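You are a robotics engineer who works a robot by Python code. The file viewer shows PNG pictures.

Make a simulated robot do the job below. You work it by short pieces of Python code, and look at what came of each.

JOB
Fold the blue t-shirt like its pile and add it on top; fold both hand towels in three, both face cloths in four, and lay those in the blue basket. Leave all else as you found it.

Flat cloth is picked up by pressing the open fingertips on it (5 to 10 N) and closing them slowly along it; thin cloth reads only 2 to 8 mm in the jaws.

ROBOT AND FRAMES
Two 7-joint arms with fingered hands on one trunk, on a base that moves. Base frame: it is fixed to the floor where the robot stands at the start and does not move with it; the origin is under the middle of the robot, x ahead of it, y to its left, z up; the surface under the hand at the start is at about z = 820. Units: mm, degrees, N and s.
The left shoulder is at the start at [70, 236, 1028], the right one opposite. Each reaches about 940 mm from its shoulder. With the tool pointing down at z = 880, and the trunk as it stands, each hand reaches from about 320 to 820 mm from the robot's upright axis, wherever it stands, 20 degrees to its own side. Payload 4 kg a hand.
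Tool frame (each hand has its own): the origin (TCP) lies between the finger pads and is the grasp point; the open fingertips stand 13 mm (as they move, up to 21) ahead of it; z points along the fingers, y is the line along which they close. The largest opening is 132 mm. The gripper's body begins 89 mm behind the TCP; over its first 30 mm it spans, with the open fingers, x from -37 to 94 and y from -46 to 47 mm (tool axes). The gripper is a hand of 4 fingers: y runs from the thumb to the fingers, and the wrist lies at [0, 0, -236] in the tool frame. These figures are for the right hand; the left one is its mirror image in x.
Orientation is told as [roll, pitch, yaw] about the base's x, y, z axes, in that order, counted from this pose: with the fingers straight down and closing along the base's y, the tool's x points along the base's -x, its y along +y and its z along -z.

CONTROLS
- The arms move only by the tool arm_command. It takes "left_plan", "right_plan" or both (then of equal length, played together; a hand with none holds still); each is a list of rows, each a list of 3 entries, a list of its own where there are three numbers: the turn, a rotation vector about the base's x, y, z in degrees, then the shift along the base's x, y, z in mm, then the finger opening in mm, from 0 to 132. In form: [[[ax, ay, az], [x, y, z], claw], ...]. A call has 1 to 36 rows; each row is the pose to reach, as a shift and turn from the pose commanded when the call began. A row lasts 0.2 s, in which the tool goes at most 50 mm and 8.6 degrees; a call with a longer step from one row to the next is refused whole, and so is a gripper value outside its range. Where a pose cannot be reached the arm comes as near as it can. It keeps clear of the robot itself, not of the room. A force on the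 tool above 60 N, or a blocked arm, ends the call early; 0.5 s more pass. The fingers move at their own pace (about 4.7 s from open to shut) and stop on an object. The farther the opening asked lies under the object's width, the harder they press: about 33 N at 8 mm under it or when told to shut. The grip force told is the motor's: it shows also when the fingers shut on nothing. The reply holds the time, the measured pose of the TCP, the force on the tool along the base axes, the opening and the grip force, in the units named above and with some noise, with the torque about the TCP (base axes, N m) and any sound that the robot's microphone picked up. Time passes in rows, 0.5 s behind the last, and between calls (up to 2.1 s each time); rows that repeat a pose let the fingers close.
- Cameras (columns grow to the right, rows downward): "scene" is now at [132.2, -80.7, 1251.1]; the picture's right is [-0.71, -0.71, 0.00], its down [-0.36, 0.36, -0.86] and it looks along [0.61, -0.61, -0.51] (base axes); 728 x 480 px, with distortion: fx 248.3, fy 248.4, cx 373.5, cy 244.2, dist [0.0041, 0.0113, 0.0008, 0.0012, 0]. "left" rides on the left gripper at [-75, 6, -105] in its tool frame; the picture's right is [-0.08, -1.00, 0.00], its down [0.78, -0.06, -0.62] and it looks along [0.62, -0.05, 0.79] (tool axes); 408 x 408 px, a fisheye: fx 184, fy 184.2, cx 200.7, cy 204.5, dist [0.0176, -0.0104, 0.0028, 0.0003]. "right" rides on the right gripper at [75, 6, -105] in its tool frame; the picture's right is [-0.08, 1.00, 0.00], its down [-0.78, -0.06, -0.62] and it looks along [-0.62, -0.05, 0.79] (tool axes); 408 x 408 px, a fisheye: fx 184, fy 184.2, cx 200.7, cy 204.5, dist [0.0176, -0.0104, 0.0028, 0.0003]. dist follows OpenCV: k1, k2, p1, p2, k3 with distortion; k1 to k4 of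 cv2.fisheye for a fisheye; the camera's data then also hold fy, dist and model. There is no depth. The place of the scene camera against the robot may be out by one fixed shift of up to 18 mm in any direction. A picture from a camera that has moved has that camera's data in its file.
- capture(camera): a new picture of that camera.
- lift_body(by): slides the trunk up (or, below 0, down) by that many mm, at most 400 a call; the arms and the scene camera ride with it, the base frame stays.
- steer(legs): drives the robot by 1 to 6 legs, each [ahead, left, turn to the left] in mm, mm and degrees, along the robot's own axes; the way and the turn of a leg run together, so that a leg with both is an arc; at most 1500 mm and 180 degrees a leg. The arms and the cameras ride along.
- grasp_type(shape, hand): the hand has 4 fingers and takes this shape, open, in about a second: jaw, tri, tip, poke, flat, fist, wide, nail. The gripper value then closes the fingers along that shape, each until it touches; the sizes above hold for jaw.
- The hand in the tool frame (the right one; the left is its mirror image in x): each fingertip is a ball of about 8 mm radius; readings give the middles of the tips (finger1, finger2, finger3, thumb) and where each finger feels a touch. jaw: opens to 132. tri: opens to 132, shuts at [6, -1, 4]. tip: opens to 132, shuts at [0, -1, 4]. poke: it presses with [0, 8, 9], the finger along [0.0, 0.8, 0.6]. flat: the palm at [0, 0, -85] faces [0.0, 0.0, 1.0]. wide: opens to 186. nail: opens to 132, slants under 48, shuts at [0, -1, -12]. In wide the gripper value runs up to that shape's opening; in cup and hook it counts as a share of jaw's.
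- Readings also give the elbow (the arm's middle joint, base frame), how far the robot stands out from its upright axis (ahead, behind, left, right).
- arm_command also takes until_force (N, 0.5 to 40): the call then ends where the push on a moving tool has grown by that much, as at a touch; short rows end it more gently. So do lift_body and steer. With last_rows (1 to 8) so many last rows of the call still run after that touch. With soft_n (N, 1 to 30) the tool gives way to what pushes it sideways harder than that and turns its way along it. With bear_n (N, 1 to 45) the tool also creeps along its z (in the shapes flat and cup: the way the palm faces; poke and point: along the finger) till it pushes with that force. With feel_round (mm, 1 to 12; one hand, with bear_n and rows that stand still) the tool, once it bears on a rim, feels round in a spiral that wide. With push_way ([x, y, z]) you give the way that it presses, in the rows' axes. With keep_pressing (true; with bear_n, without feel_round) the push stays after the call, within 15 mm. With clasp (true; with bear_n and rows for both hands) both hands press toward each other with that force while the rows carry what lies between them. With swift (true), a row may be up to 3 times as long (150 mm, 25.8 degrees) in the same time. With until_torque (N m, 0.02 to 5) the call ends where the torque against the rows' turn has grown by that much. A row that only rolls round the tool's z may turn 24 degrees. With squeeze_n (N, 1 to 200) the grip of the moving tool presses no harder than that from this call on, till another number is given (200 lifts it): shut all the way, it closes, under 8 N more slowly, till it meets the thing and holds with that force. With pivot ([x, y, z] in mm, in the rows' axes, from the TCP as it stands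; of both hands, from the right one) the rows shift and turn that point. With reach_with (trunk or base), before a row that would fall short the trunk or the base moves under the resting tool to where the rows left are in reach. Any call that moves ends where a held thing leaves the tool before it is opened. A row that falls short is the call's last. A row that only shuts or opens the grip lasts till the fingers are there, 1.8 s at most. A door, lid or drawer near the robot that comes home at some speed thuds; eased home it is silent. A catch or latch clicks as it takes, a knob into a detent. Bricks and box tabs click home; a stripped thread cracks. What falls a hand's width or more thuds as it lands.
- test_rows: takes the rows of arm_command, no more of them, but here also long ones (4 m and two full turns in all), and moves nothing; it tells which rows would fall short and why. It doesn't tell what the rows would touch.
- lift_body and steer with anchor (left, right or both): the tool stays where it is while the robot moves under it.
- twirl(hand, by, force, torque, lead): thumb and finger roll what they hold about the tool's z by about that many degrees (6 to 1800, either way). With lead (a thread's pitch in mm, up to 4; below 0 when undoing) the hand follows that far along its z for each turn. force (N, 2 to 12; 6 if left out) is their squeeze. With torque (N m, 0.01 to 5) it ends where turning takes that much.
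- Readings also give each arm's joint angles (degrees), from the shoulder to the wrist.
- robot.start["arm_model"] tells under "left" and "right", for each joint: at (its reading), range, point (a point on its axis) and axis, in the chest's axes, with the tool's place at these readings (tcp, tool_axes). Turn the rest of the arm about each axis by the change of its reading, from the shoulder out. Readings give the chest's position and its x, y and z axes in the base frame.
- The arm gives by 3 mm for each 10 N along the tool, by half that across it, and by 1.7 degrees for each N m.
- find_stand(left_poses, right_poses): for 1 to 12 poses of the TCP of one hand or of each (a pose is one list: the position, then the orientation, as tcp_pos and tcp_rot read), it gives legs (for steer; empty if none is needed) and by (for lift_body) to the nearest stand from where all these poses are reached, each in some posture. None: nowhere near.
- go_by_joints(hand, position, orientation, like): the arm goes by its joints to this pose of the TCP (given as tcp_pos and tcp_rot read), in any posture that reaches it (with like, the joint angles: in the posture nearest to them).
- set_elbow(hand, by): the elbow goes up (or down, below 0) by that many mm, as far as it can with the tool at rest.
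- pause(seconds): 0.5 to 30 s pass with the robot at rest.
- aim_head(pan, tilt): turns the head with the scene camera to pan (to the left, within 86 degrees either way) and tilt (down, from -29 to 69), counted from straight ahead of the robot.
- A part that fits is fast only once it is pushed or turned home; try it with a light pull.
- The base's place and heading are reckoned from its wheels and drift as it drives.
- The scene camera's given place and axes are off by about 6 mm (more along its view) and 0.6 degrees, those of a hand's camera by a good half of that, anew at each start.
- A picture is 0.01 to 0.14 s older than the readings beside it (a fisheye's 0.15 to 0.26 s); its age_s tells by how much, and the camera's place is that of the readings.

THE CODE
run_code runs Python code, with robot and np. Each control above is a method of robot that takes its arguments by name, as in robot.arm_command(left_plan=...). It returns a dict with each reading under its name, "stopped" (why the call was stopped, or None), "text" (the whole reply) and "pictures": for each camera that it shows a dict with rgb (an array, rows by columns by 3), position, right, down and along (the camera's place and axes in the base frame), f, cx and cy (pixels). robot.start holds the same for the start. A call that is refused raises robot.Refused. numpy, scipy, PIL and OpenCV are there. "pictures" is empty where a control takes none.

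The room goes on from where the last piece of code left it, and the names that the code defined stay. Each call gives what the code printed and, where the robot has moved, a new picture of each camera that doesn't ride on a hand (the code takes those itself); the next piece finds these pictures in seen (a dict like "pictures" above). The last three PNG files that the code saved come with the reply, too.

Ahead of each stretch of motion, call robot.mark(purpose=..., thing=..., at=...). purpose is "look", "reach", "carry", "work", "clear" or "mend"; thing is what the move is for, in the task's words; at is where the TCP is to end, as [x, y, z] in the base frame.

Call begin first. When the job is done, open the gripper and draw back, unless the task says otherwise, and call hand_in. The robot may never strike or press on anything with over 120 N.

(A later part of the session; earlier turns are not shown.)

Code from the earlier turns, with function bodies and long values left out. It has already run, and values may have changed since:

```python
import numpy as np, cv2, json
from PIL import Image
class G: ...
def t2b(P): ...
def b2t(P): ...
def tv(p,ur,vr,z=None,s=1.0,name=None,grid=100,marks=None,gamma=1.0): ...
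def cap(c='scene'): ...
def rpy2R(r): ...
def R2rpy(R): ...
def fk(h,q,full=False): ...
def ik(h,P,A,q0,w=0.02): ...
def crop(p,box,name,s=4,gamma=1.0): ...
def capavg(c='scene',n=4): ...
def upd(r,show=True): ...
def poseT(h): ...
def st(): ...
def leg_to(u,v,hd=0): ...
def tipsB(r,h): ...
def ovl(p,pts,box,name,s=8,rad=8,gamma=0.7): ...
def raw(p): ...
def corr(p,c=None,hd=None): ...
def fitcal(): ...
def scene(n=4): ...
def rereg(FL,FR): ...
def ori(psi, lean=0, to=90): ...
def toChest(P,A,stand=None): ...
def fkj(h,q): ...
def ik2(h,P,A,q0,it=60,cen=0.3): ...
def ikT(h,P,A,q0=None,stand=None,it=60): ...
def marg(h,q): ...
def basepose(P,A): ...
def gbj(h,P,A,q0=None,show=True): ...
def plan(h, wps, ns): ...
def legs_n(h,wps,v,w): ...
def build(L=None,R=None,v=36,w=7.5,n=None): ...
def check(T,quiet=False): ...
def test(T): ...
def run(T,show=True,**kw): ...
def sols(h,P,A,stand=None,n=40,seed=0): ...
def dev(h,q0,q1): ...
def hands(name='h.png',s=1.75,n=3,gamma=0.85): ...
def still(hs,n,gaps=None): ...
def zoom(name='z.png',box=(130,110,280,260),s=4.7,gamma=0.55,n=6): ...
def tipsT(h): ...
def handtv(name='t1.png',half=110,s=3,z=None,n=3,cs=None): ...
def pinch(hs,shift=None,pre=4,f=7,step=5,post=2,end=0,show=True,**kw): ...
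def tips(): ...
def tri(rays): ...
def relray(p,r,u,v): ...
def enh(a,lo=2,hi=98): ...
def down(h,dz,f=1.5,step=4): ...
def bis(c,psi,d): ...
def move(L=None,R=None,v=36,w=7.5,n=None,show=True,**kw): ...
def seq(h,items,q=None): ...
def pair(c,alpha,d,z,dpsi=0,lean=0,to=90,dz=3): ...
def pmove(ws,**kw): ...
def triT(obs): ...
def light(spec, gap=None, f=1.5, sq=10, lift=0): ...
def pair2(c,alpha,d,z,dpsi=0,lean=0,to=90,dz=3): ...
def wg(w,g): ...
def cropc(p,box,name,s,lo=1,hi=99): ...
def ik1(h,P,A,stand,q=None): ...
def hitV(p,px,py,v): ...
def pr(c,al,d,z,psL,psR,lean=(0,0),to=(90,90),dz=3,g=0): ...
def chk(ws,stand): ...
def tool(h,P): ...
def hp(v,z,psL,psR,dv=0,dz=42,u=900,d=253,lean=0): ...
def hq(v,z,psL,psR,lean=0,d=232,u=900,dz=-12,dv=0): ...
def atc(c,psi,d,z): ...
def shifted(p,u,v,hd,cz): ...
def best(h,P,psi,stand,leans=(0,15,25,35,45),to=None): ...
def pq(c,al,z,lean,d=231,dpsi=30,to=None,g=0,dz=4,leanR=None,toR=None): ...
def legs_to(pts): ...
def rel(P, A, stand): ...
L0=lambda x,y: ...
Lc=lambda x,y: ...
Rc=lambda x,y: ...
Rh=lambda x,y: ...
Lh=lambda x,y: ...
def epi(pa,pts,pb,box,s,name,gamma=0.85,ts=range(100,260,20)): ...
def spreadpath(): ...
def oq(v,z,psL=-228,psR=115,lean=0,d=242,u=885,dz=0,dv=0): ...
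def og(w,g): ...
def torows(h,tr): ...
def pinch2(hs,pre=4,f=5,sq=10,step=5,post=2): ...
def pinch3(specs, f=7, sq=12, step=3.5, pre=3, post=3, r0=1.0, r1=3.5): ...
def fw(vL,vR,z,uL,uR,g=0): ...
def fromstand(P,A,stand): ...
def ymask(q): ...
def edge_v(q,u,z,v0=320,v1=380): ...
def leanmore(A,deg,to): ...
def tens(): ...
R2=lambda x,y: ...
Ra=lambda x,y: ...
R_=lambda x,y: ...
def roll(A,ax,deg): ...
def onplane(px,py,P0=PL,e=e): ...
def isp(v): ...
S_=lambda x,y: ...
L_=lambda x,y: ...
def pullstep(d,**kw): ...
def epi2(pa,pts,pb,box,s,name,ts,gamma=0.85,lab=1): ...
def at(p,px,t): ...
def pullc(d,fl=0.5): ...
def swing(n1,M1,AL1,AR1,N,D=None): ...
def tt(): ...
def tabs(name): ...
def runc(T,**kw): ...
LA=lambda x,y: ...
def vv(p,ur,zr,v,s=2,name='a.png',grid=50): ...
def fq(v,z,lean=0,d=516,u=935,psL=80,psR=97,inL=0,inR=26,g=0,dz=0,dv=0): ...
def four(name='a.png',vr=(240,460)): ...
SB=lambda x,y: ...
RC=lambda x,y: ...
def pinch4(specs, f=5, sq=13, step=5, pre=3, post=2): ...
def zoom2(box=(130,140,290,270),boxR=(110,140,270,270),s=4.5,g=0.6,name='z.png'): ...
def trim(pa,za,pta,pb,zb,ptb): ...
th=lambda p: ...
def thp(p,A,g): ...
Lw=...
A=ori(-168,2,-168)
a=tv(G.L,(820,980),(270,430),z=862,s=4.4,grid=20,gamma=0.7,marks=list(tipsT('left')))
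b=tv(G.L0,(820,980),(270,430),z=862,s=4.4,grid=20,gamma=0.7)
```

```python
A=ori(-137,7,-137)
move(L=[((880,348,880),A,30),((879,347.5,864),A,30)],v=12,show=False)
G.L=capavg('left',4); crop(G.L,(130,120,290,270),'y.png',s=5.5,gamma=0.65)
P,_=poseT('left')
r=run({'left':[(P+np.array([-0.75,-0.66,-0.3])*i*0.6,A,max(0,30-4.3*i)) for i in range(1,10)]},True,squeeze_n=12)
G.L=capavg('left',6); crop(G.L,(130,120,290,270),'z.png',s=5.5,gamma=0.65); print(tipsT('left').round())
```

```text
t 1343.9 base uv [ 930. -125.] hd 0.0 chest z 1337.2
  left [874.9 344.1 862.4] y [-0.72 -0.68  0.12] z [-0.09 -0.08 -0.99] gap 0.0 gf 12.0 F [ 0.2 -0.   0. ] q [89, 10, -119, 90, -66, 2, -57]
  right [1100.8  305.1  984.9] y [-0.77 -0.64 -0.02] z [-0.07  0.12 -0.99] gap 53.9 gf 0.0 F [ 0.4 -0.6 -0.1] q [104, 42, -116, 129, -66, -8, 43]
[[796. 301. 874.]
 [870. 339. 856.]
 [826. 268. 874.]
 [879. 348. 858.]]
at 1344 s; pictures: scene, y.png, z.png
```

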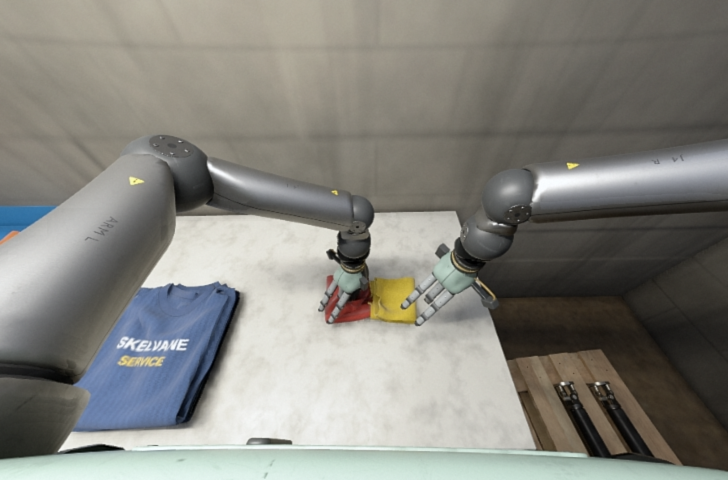

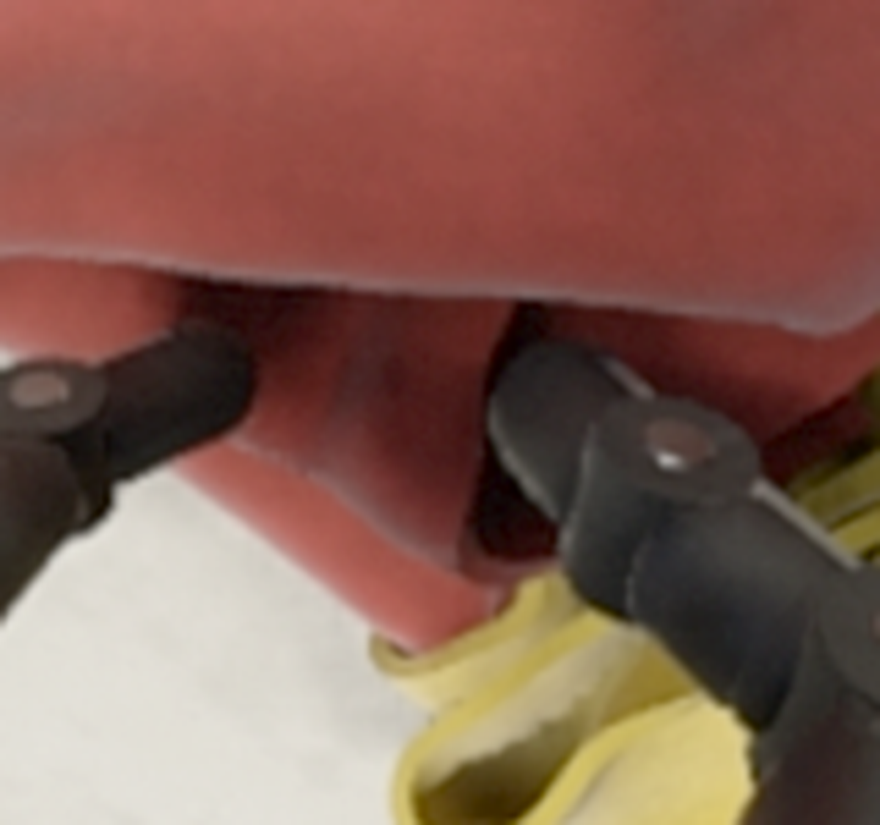

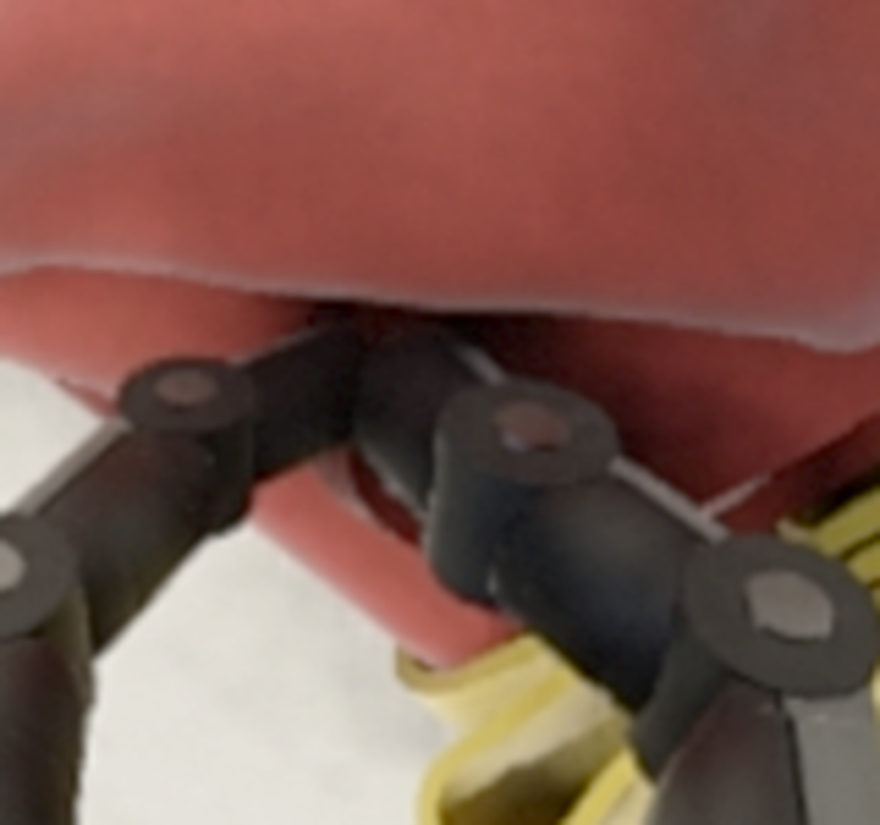

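```python
robot.mark(purpose="mend",thing="front corner of the red face cloth's top layer",at=t2b((878,343,885)).tolist())
A=ori(-137,5,-137)
move(L=[((878,346,872),A,12),((878,343,885),A,30)],v=12)
G.S=scene(6); G.L=capavg('left',6); crop(G.L,(110,90,310,280),'z.png',s=5.5,gamma=0.65)
a=tv(G.L,(800,960),(270,430),z=855,s=4.4,grid=20,gamma=0.65,marks=list(tipsT('left'))); b=tv(G.S,(800,960),(270,430),z=855,s=4.4,grid=20,gamma=0.7)
Image.fromarray(np.hstack([a,b])).save('a.png'); print(tipsT('left').round(),b2t(G.L['position']))
```

```text
t 1345.0 base uv [ 930. -125.] hd 0.0 chest z 1337.2
  left [878.6 343.  885.2] y [-0.73 -0.68  0.09] z [-0.07 -0.06 -1.  ] gap 14.7 gf 0.1 F [ 0.   0.  -0.1] q [91, 12, -118, 94, -67, 2, -55]
  right [1100.9  305.1  984.9] y [-0.77 -0.64 -0.02] z [-0.07  0.12 -0.99] gap 53.9 gf 0.0 F [ 0.4 -0.5  0. ] q [104, 42, -116, 129, -66, -8, 43]
[[791. 293. 903.]
 [867. 332. 881.]
 [823. 259. 903.]
 [890. 354. 880.]] [830.86405751 399.23307954 989.8       ]
at 1345 s; pictures: scene, z.png, a.png
```

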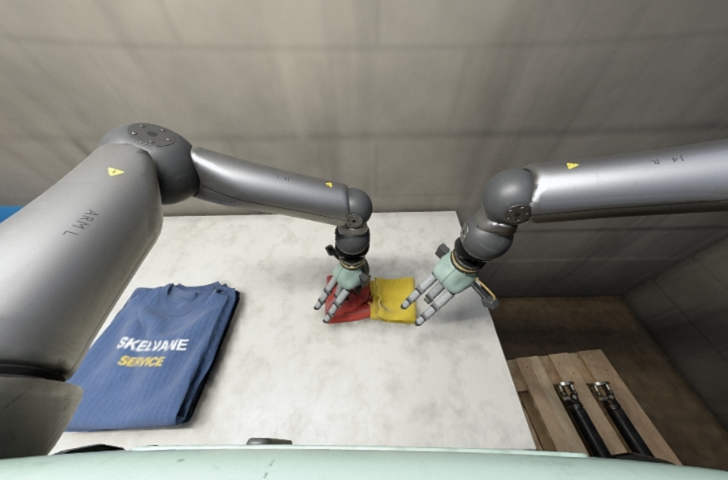

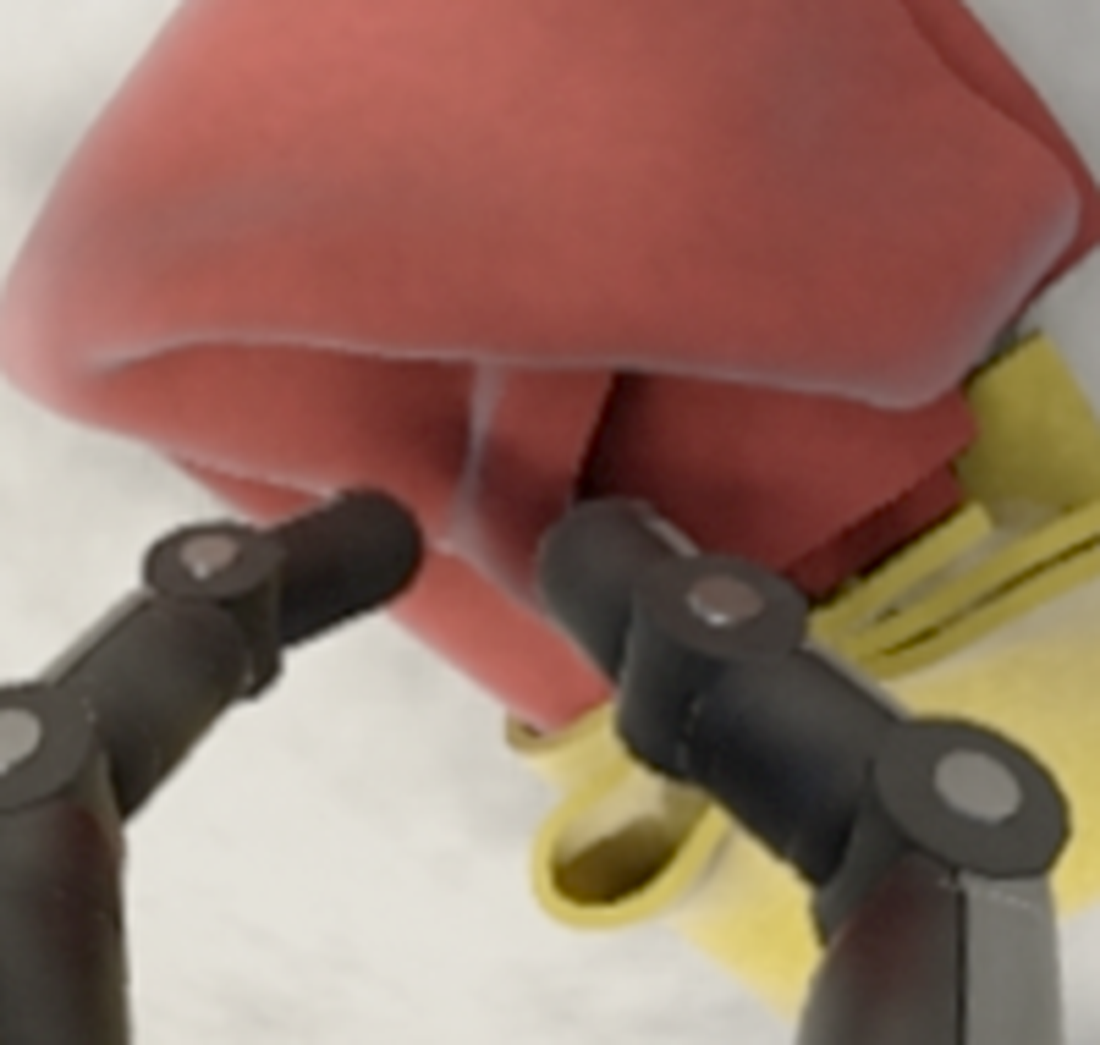

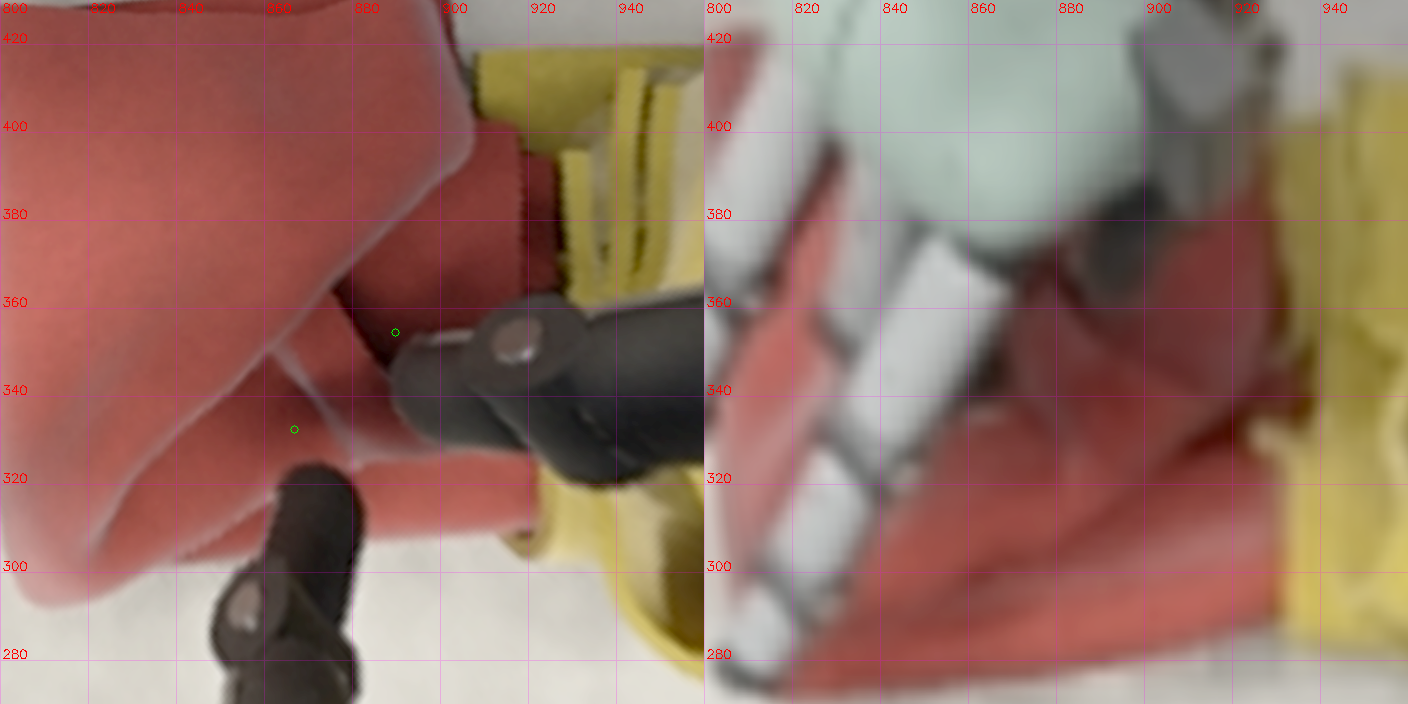

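```python
robot.mark(purpose="reach",thing="front corner of the red face cloth's top layer",at=t2b((884,353,854)).tolist())
A=ori(-141,1,-141); n_=np.array([0.78,0.63,0])
move(L=[((876,346,874),A,30),((876,346,866),A,30),((876,346,853),A,30)],v=7,show=True)
G.L=capavg('left',4); crop(G.L,(130,120,290,270),'y.png',s=5.5,gamma=0.6); print(tipsT('left').round(1))
```

```text
t 1346.8 base uv [ 930. -125.] hd 0.0 chest z 1337.2
  left [875.8 346.3 852.9] y [-0.78 -0.63  0.02] z [-0.01 -0.01 -1.  ] gap 29.3 gf 0.1 F [-0.1 -0.1  0.1] q [88, 14, -120, 95, -61, -4, -60]
  right [1100.8  305.2  984.9] y [-0.77 -0.64 -0.02] z [-0.07  0.12 -0.99] gap 53.9 gf 0.0 F [ 0.3 -0.6  0.1] q [104, 42, -116, 129, -66, -8, 43]
[[781.9 300.1 866.3]
 [858.7 331.2 848.6]
 [810.3 263.5 867.2]
 [893.9 361.4 848.5]]
at 1347 s; pictures: scene, y.png
```

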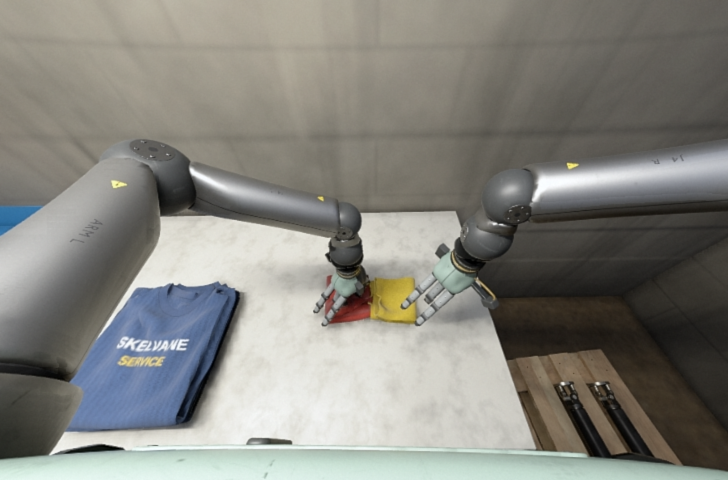

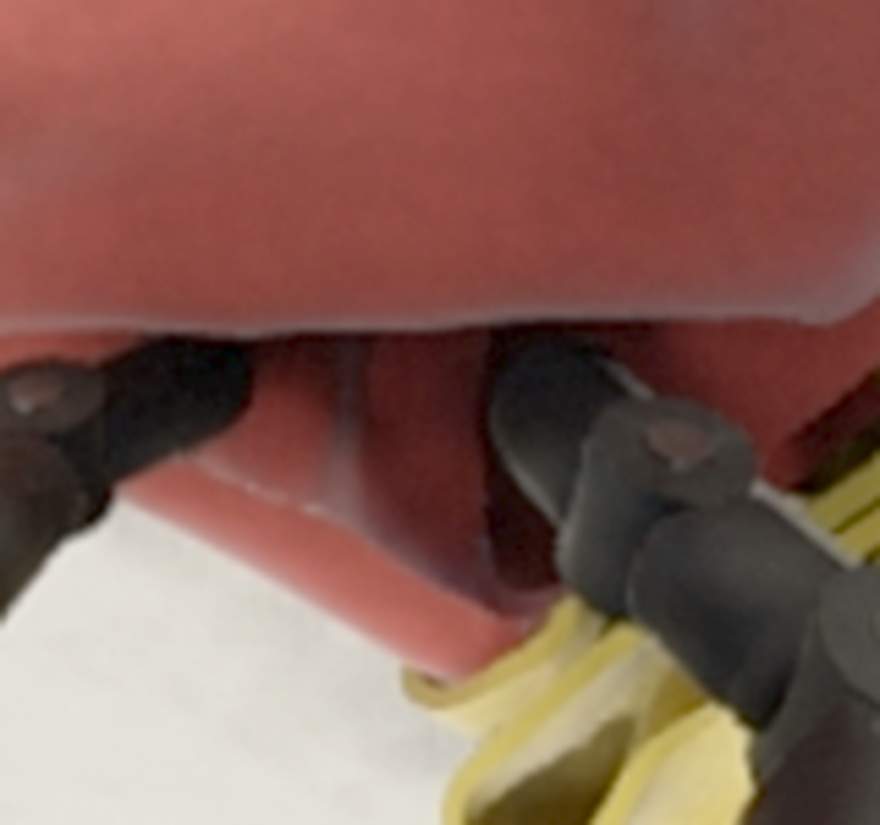

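```python
P,_=poseT('left')
r=run({'left':[(P+n_*min(i,6)*1.1+[0,0,-min(i,3)*1.0],A,max(0,30-4.3*i)) for i in range(1,10)]},True,squeeze_n=12)
G.L=capavg('left',6); crop(G.L,(130,120,290,270),'z.png',s=5.5,gamma=0.55); print(tipsT('left').round())
```

```text
t 1349.1 base uv [ 930. -125.] hd 0.0 chest z 1337.2
  left [880.  350.4 850.4] y [-0.78 -0.63  0.02] z [-0.01 -0.01 -1.  ] gap 8.4 gf 11.5 F [-0.  -0.4  0.1] q [88, 13, -120, 93, -61, -3, -61]
  right [1100.7  305.2  984.9] y [-0.77 -0.64 -0.02] z [-0.07  0.12 -0.99] gap 53.9 gf 0.1 F [ 0.3 -0.6  0.1] q [104, 42, -116, 129, -66, -8, 43]
[[806. 320. 849.]
 [874. 345. 847.]
 [831. 281. 849.]
 [889. 358. 847.]]
at 1349 s; pictures: scene, z.png
```

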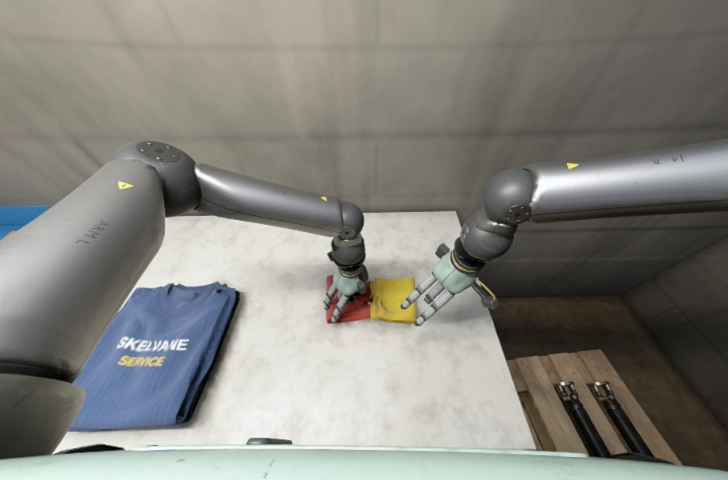

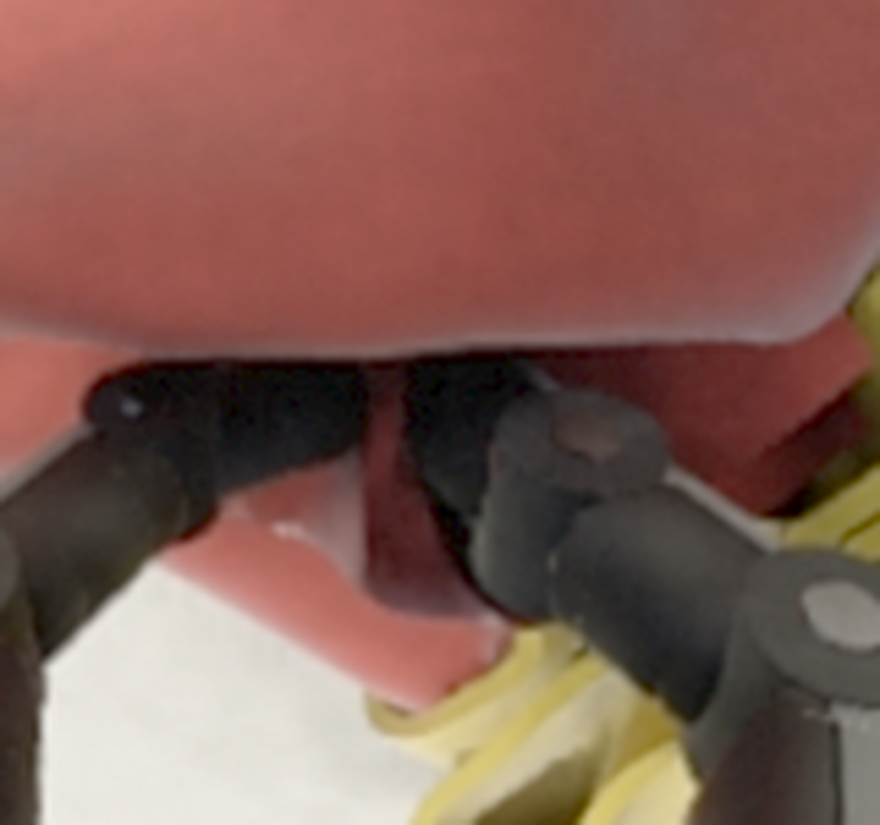

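```python
robot.mark(purpose="work",thing="top layer of the red face cloth",at=t2b((893,308,868)).tolist())
move(L=[((883,343,860),ori(-143,3,-143),0),((889,325,868),ori(-155,4,-155),0),((893,308,868),ori(-165,4,-165),0)],v=8,w=5)
G.S=scene(6); G.L=capavg('left',6); crop(G.L,(90,50,330,280),'z.png',s=4.5,gamma=0.65)
a=tv(G.L,(770,970),(255,455),z=850,s=3.5,grid=20,gamma=0.65,marks=list(tipsT('left'))); b=tv(G.S,(770,970),(255,455),z=850,s=3.5,grid=20,gamma=0.7)
Image.fromarray(np.hstack([a,b])).save('a.png'); print(tipsT('left').round(),b2t(G.L['position']))
```

```text
t 1351.2 base uv [ 930. -125.] hd 0.0 chest z 1339.0
  left [893.6 307.3 867.3] y [-0.96 -0.26  0.07] z [-0.07 -0.02 -1.  ] gap 7.5 gf 11.6 F [-0.3 -0.  -0.2] q [92, 8, -122, 100, -62, -3, -74]
  right [1100.9  305.1  984.9] y [-0.77 -0.64 -0.02] z [-0.07  0.12 -0.99] gap 53.9 gf 0.0 F [ 0.4 -0.4  0.1] q [104, 42, -116, 129, -66, -9, 43]
[[813. 310. 870.]
 [886. 305. 865.]
 [824. 265. 870.]
 [905. 310. 863.]] [876.26376006 378.98568444 972.1       ]
at 1351 s; pictures: scene, z.png, a.png
```

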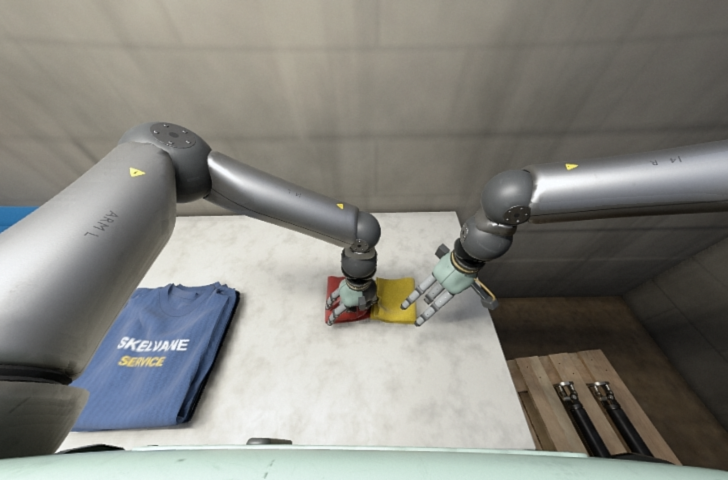

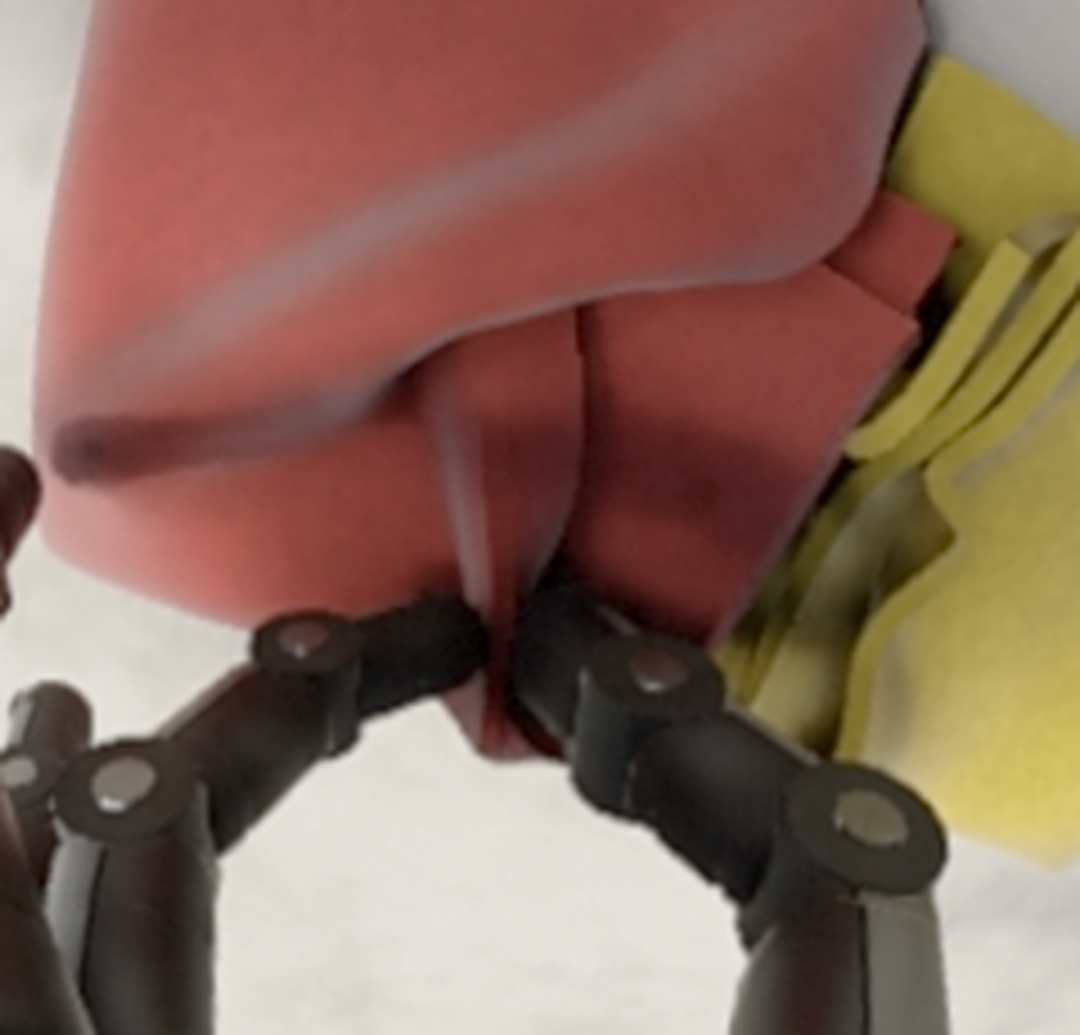

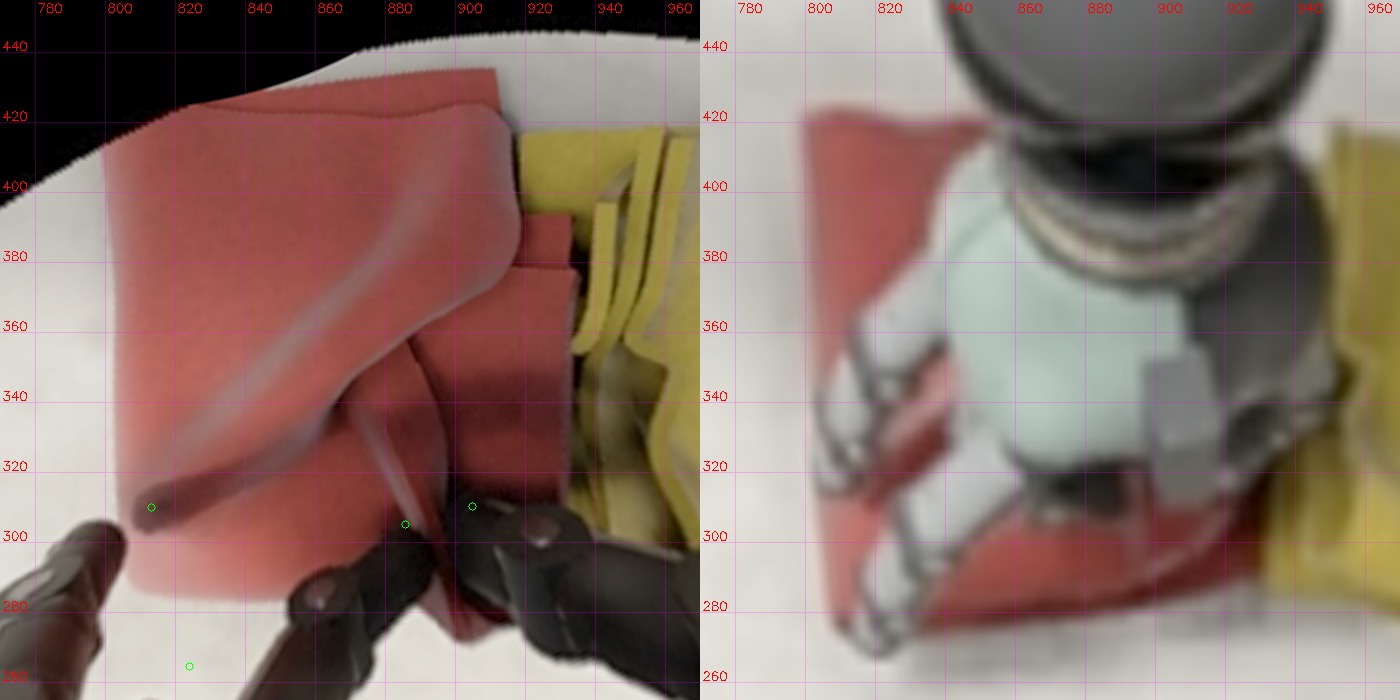

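```python
A=ori(-172,3,-172)
move(L=[((897,296,864),A,0),((898,296,861),A,0)],v=8,w=5,show=False)
robot.mark(purpose="clear",thing="red face cloth",at=t2b((870,290,960)).tolist())
move(L=[((905,297,864),A,16),((911,298,870),A,27),((908,297,895),A,32),((868,290,960),ori(-140,6,90),40)],v=13,w=7)
G.S=scene(6); G.L=capavg('left',6); G.R=capavg('right',4); crop(G.L,(90,30,330,260),'z.png',s=4.5,gamma=0.7)
crop(G.S,(310,255,430,340),'s.png',s=10,gamma=0.8)
a=tv(G.L,(770,1080),(245,465),z=845,s=2.3,grid=20,gamma=0.7); b=tv(G.S,(770,1080),(245,465),z=845,s=2.3,grid=20,gamma=0.7)
Image.fromarray(np.hstack([a,b])).save('a.png')
```

```text
t 1354.9 base uv [ 930. -125.] hd 0.0 chest z 1339.0
  left [867.1 290.4 960. ] y [-0.76 -0.64 -0.07] z [-0.    0.11 -0.99] gap 39.2 gf 0.1 F [-0.1 -0.1 -0.2] q [100, 19, -115, 121, -68, -8, -40]
  right [1100.3  305.   984.8] y [-0.77 -0.64 -0.02] z [-0.07  0.12 -0.99] gap 53.9 gf 0.0 F [ 0.2 -0.3  0.2] q [104, 42, -116, 129, -66, -9, 43]
at 1355 s; pictures: scene, z.png, s.png, a.png
```

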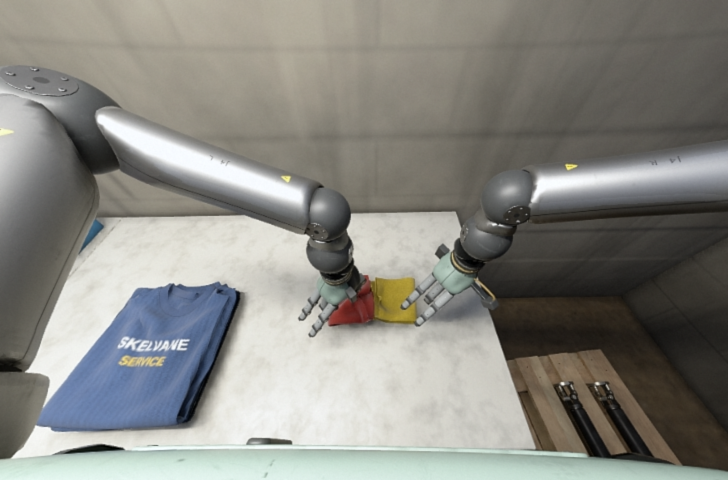

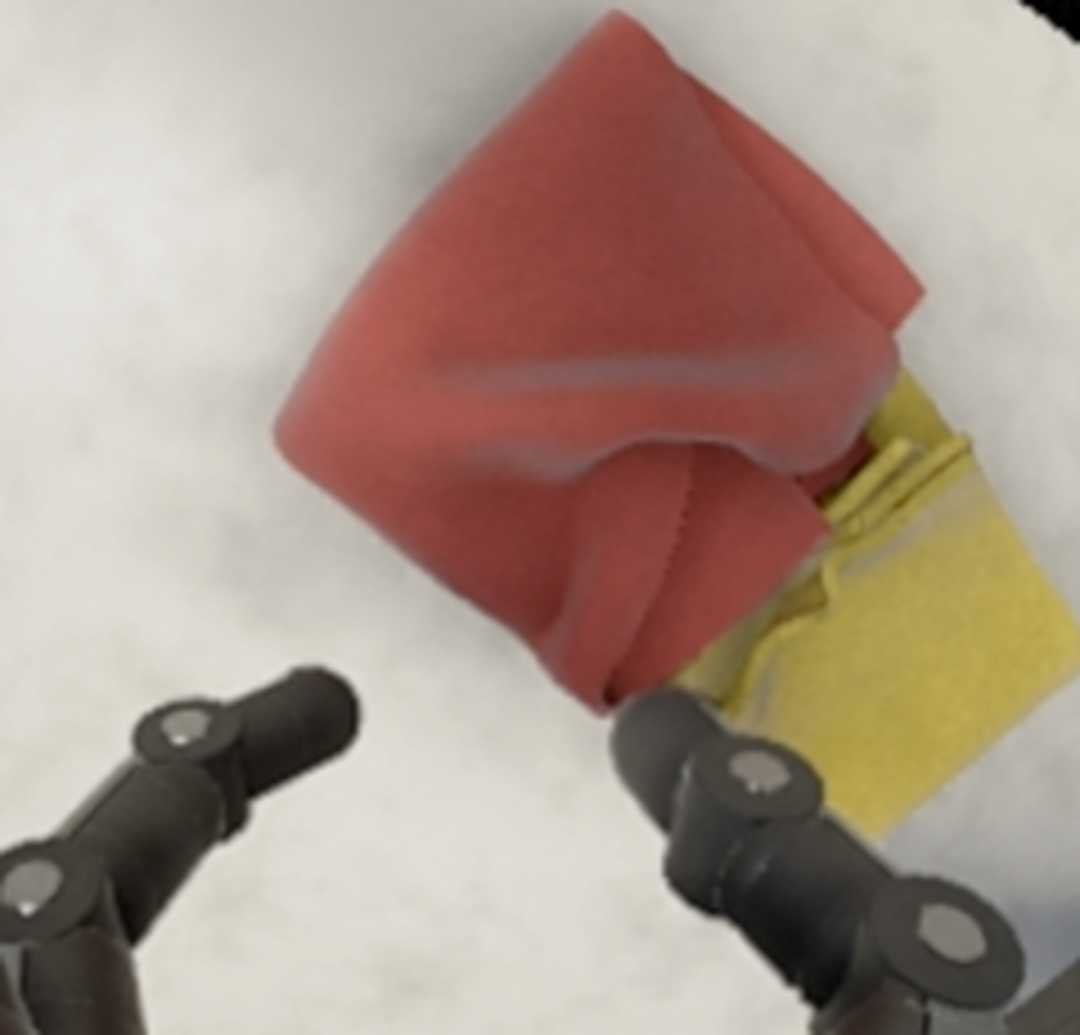

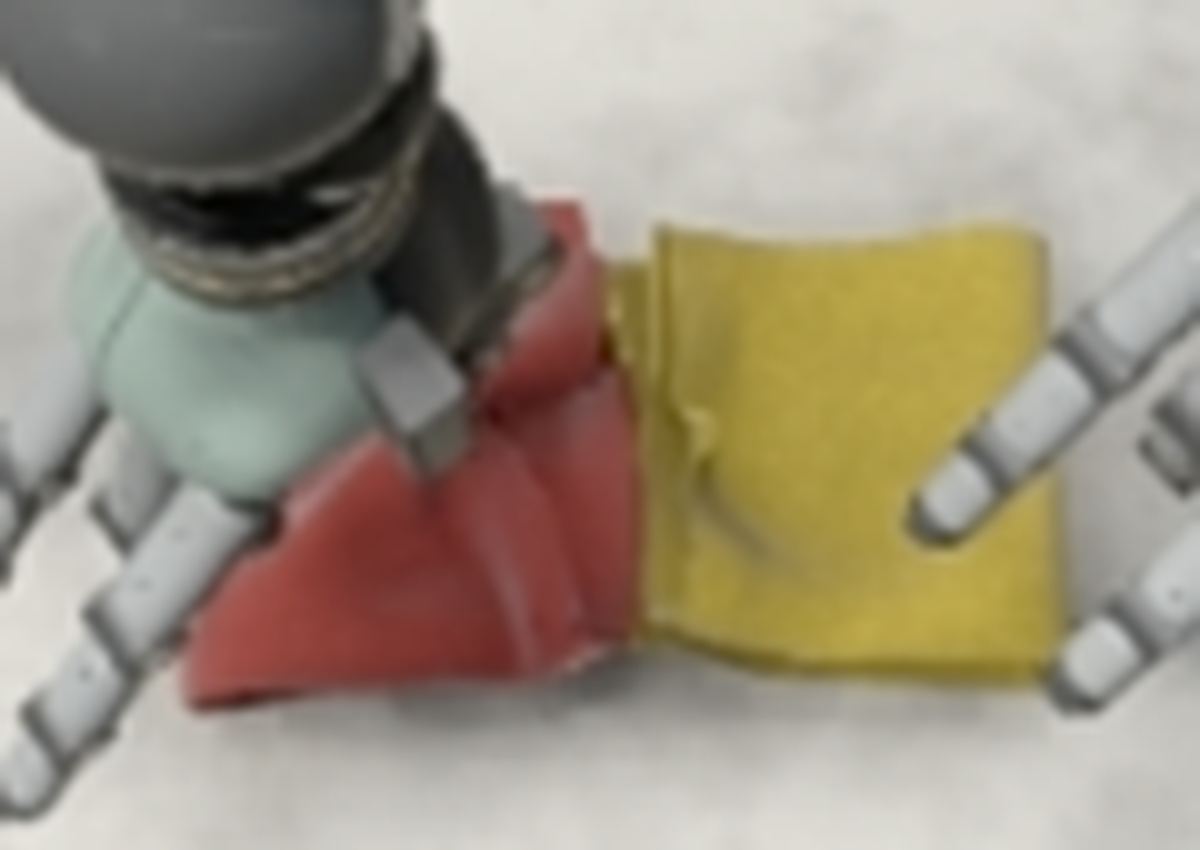

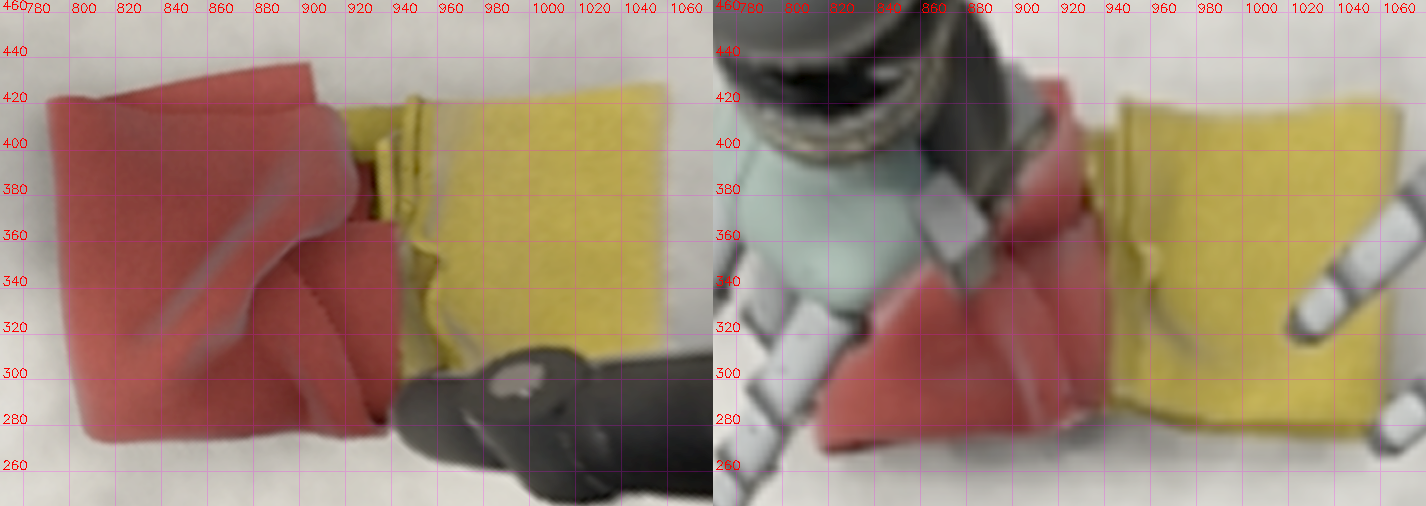

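```python
robot.mark(purpose="reach",thing="short corner of the red face cloth",at=t2b((924,345,912)).tolist())
move(L=[((780,280,975),ori(-110,8,90),48),((735,275,975),ori(-85,10,90),56)],R=[((990,335,955),ori(250,4,250),40),((924,345,912),ori(272,3,272),30)],v=30)
G.S=scene(4); G.R=capavg('right',8); crop(G.R,(110,80,310,280),'z.png',s=5.5,gamma=0.75)
a=tv(G.R,(850,1010),(265,445),z=858,s=4.2,grid=20,gamma=0.75,marks=list(tipsT('right'))); b=tv(G.L,(850,1010),(265,445),z=858,s=4.2,grid=20,gamma=0.7)
Image.fromarray(np.hstack([a,b])).save('a.png'); print(tipsT('right').round(),b2t(G.R['position']),b2t(G.L['position']))
```

```text
t 1357.6 base uv [ 930. -125.] hd 0.0 chest z 1337.4
  left [734.6 274.1 974.8] y [ 0.08 -0.98 -0.18] z [ 0.    0.18 -0.98] gap 55.2 gf 0.1 F [0. 0. 0.] q [103, 45, -117, 136, -70, -17, 3]
  right [922.3 345.5 912.4] y [ 0.03 -1.    0.05] z [ 0.   -0.05 -1.  ] gap 30.1 gf 0.0 F [ 0.2 -0.5 -0.1] q [96, 4, -119, 92, -61, 8, -4]
[[949. 246. 928.]
 [923. 322. 908.]
 [902. 245. 926.]
 [921. 369. 907.]] [ 996.68148497  347.30254177 1017.9       ] [ 815.09961921  331.2237972  1069.4       ]
at 1358 s; pictures: scene, z.png, a.png
```

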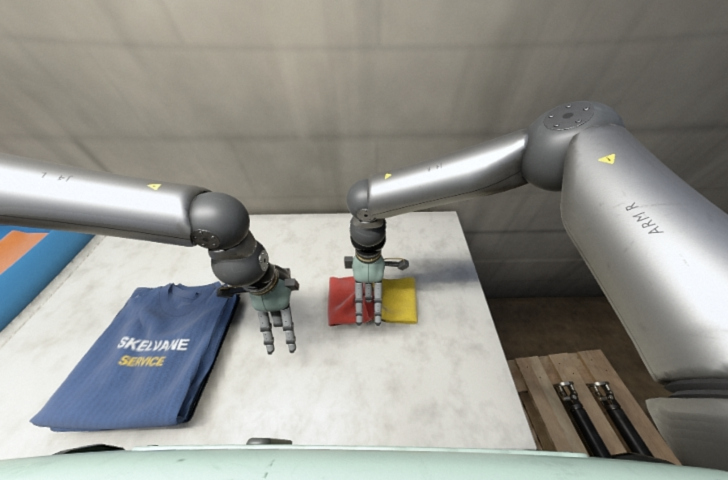

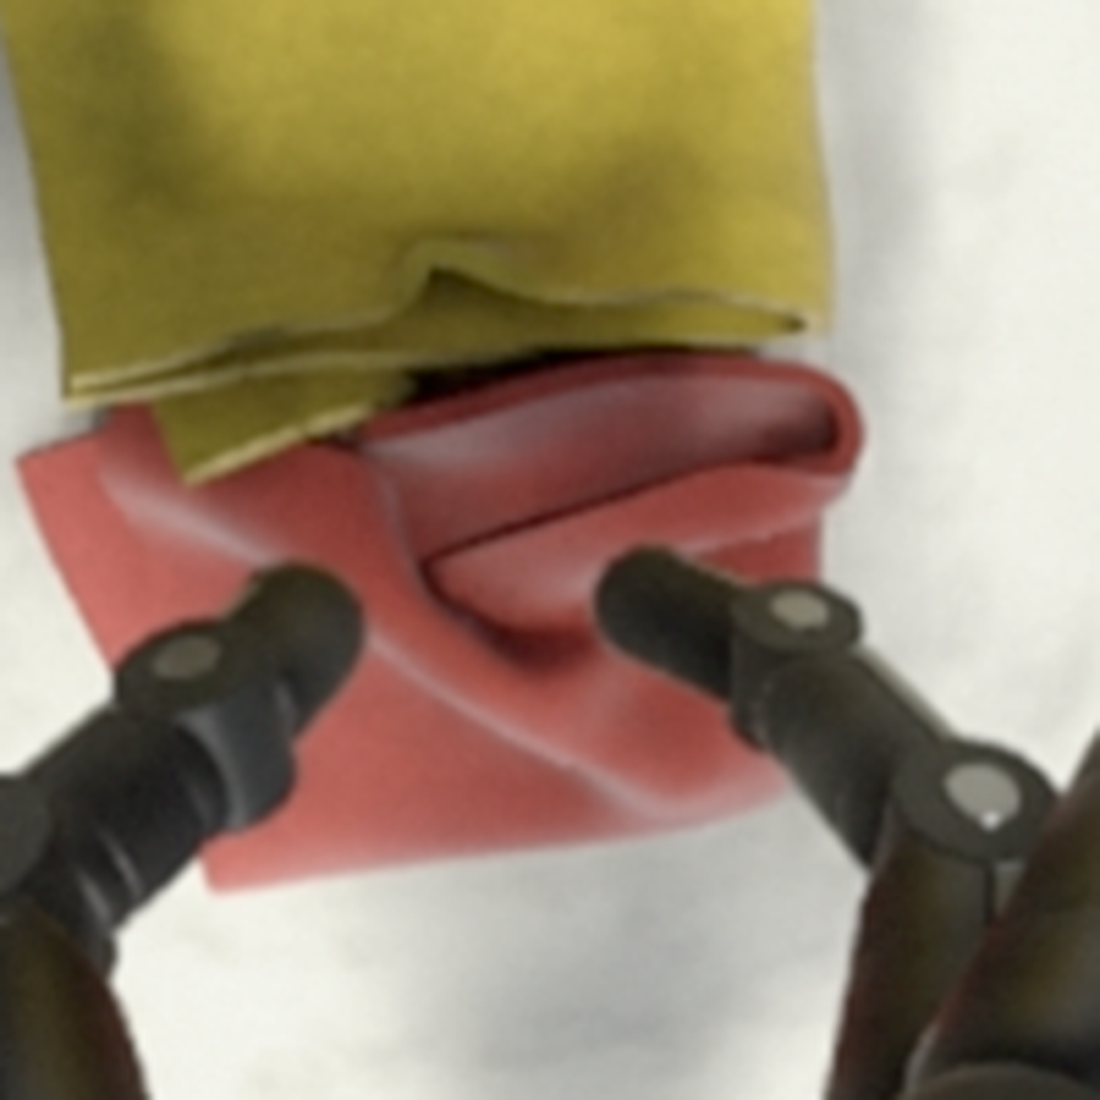

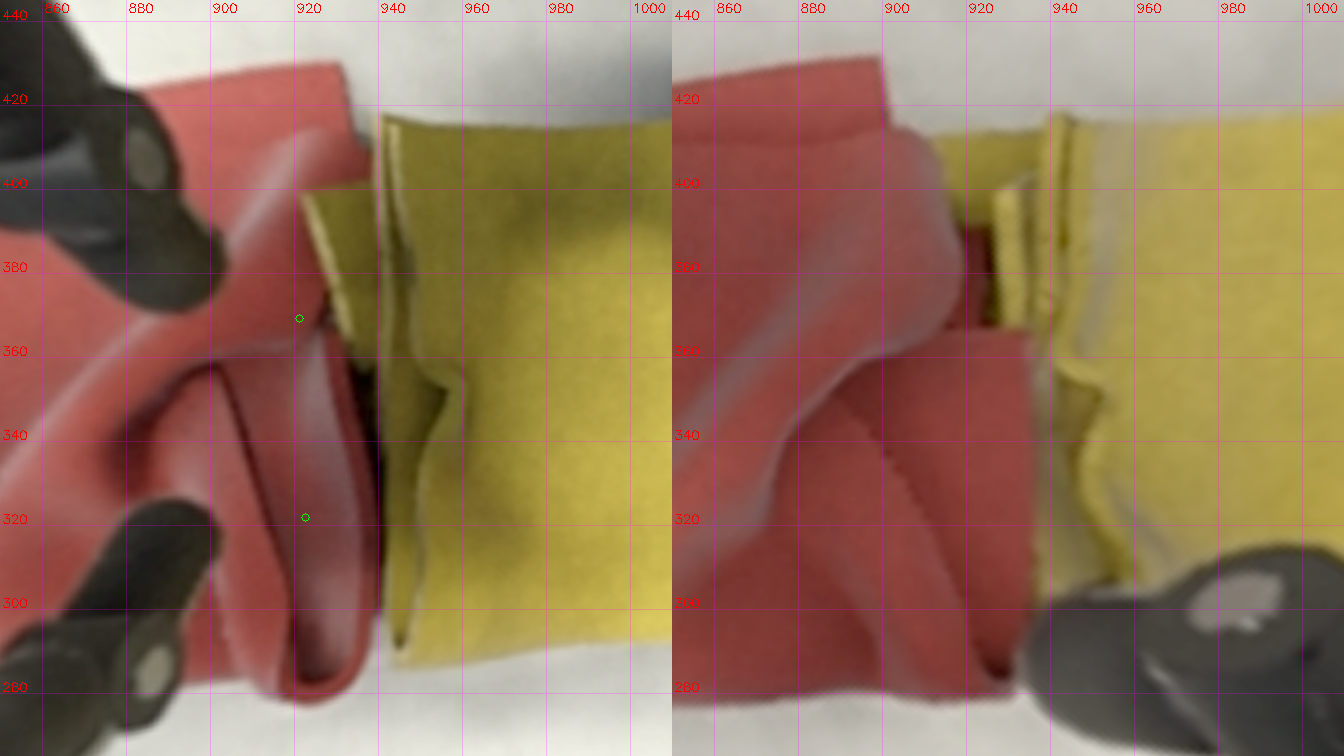

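```python
robot.mark(purpose="work",thing="short corner of the red face cloth",at=t2b((918,305,862)).tolist())
A=ori(272,6,272); g=112
tq=lambda p: np.array(p,float)-A@np.array([0,-(g/2+10),4])
move(R=[(tq((922,328,895)),A,80),(tq((922,328,880)),A,g),(tq((922,328,880)),A,g)],n=None,v=9,show=False)
st(); print(tipsT('right').round(1))
G.R=capavg('right',4); crop(G.R,(40,60,260,280),'z.png',s=4.5,gamma=0.75)
a=tv(G.R,(850,1010),(265,445),z=855,s=4.2,grid=20,gamma=0.75,marks=list(tipsT('right')),name='a.png')
```

```text
t 1360.8 base uv [ 930. -125.] hd 0.0 chest z 1336.5
  left [735.  274.2 975. ] y [ 0.08 -0.98 -0.18] z [ 0.    0.18 -0.98] gap 55.2 gf 0.2 F [ 0.   0.  -0.1] q [103, 45, -117, 136, -71, -17, 3]
  right [925.1 261.9 890.7] y [ 0.04 -0.99  0.11] z [ 0.   -0.11 -0.99] gap 99.0 gf 0.0 F [0.  0.  0.1] q [93, 5, -119, 104, -61, 2, 5]
[[952.2 163.3 912.4]
 [927.1 200.7 891.4]
 [905.1 162.5 910.7]
 [923.  322.2 880.3]]
at 1361 s; pictures: scene, z.png, a.png
```

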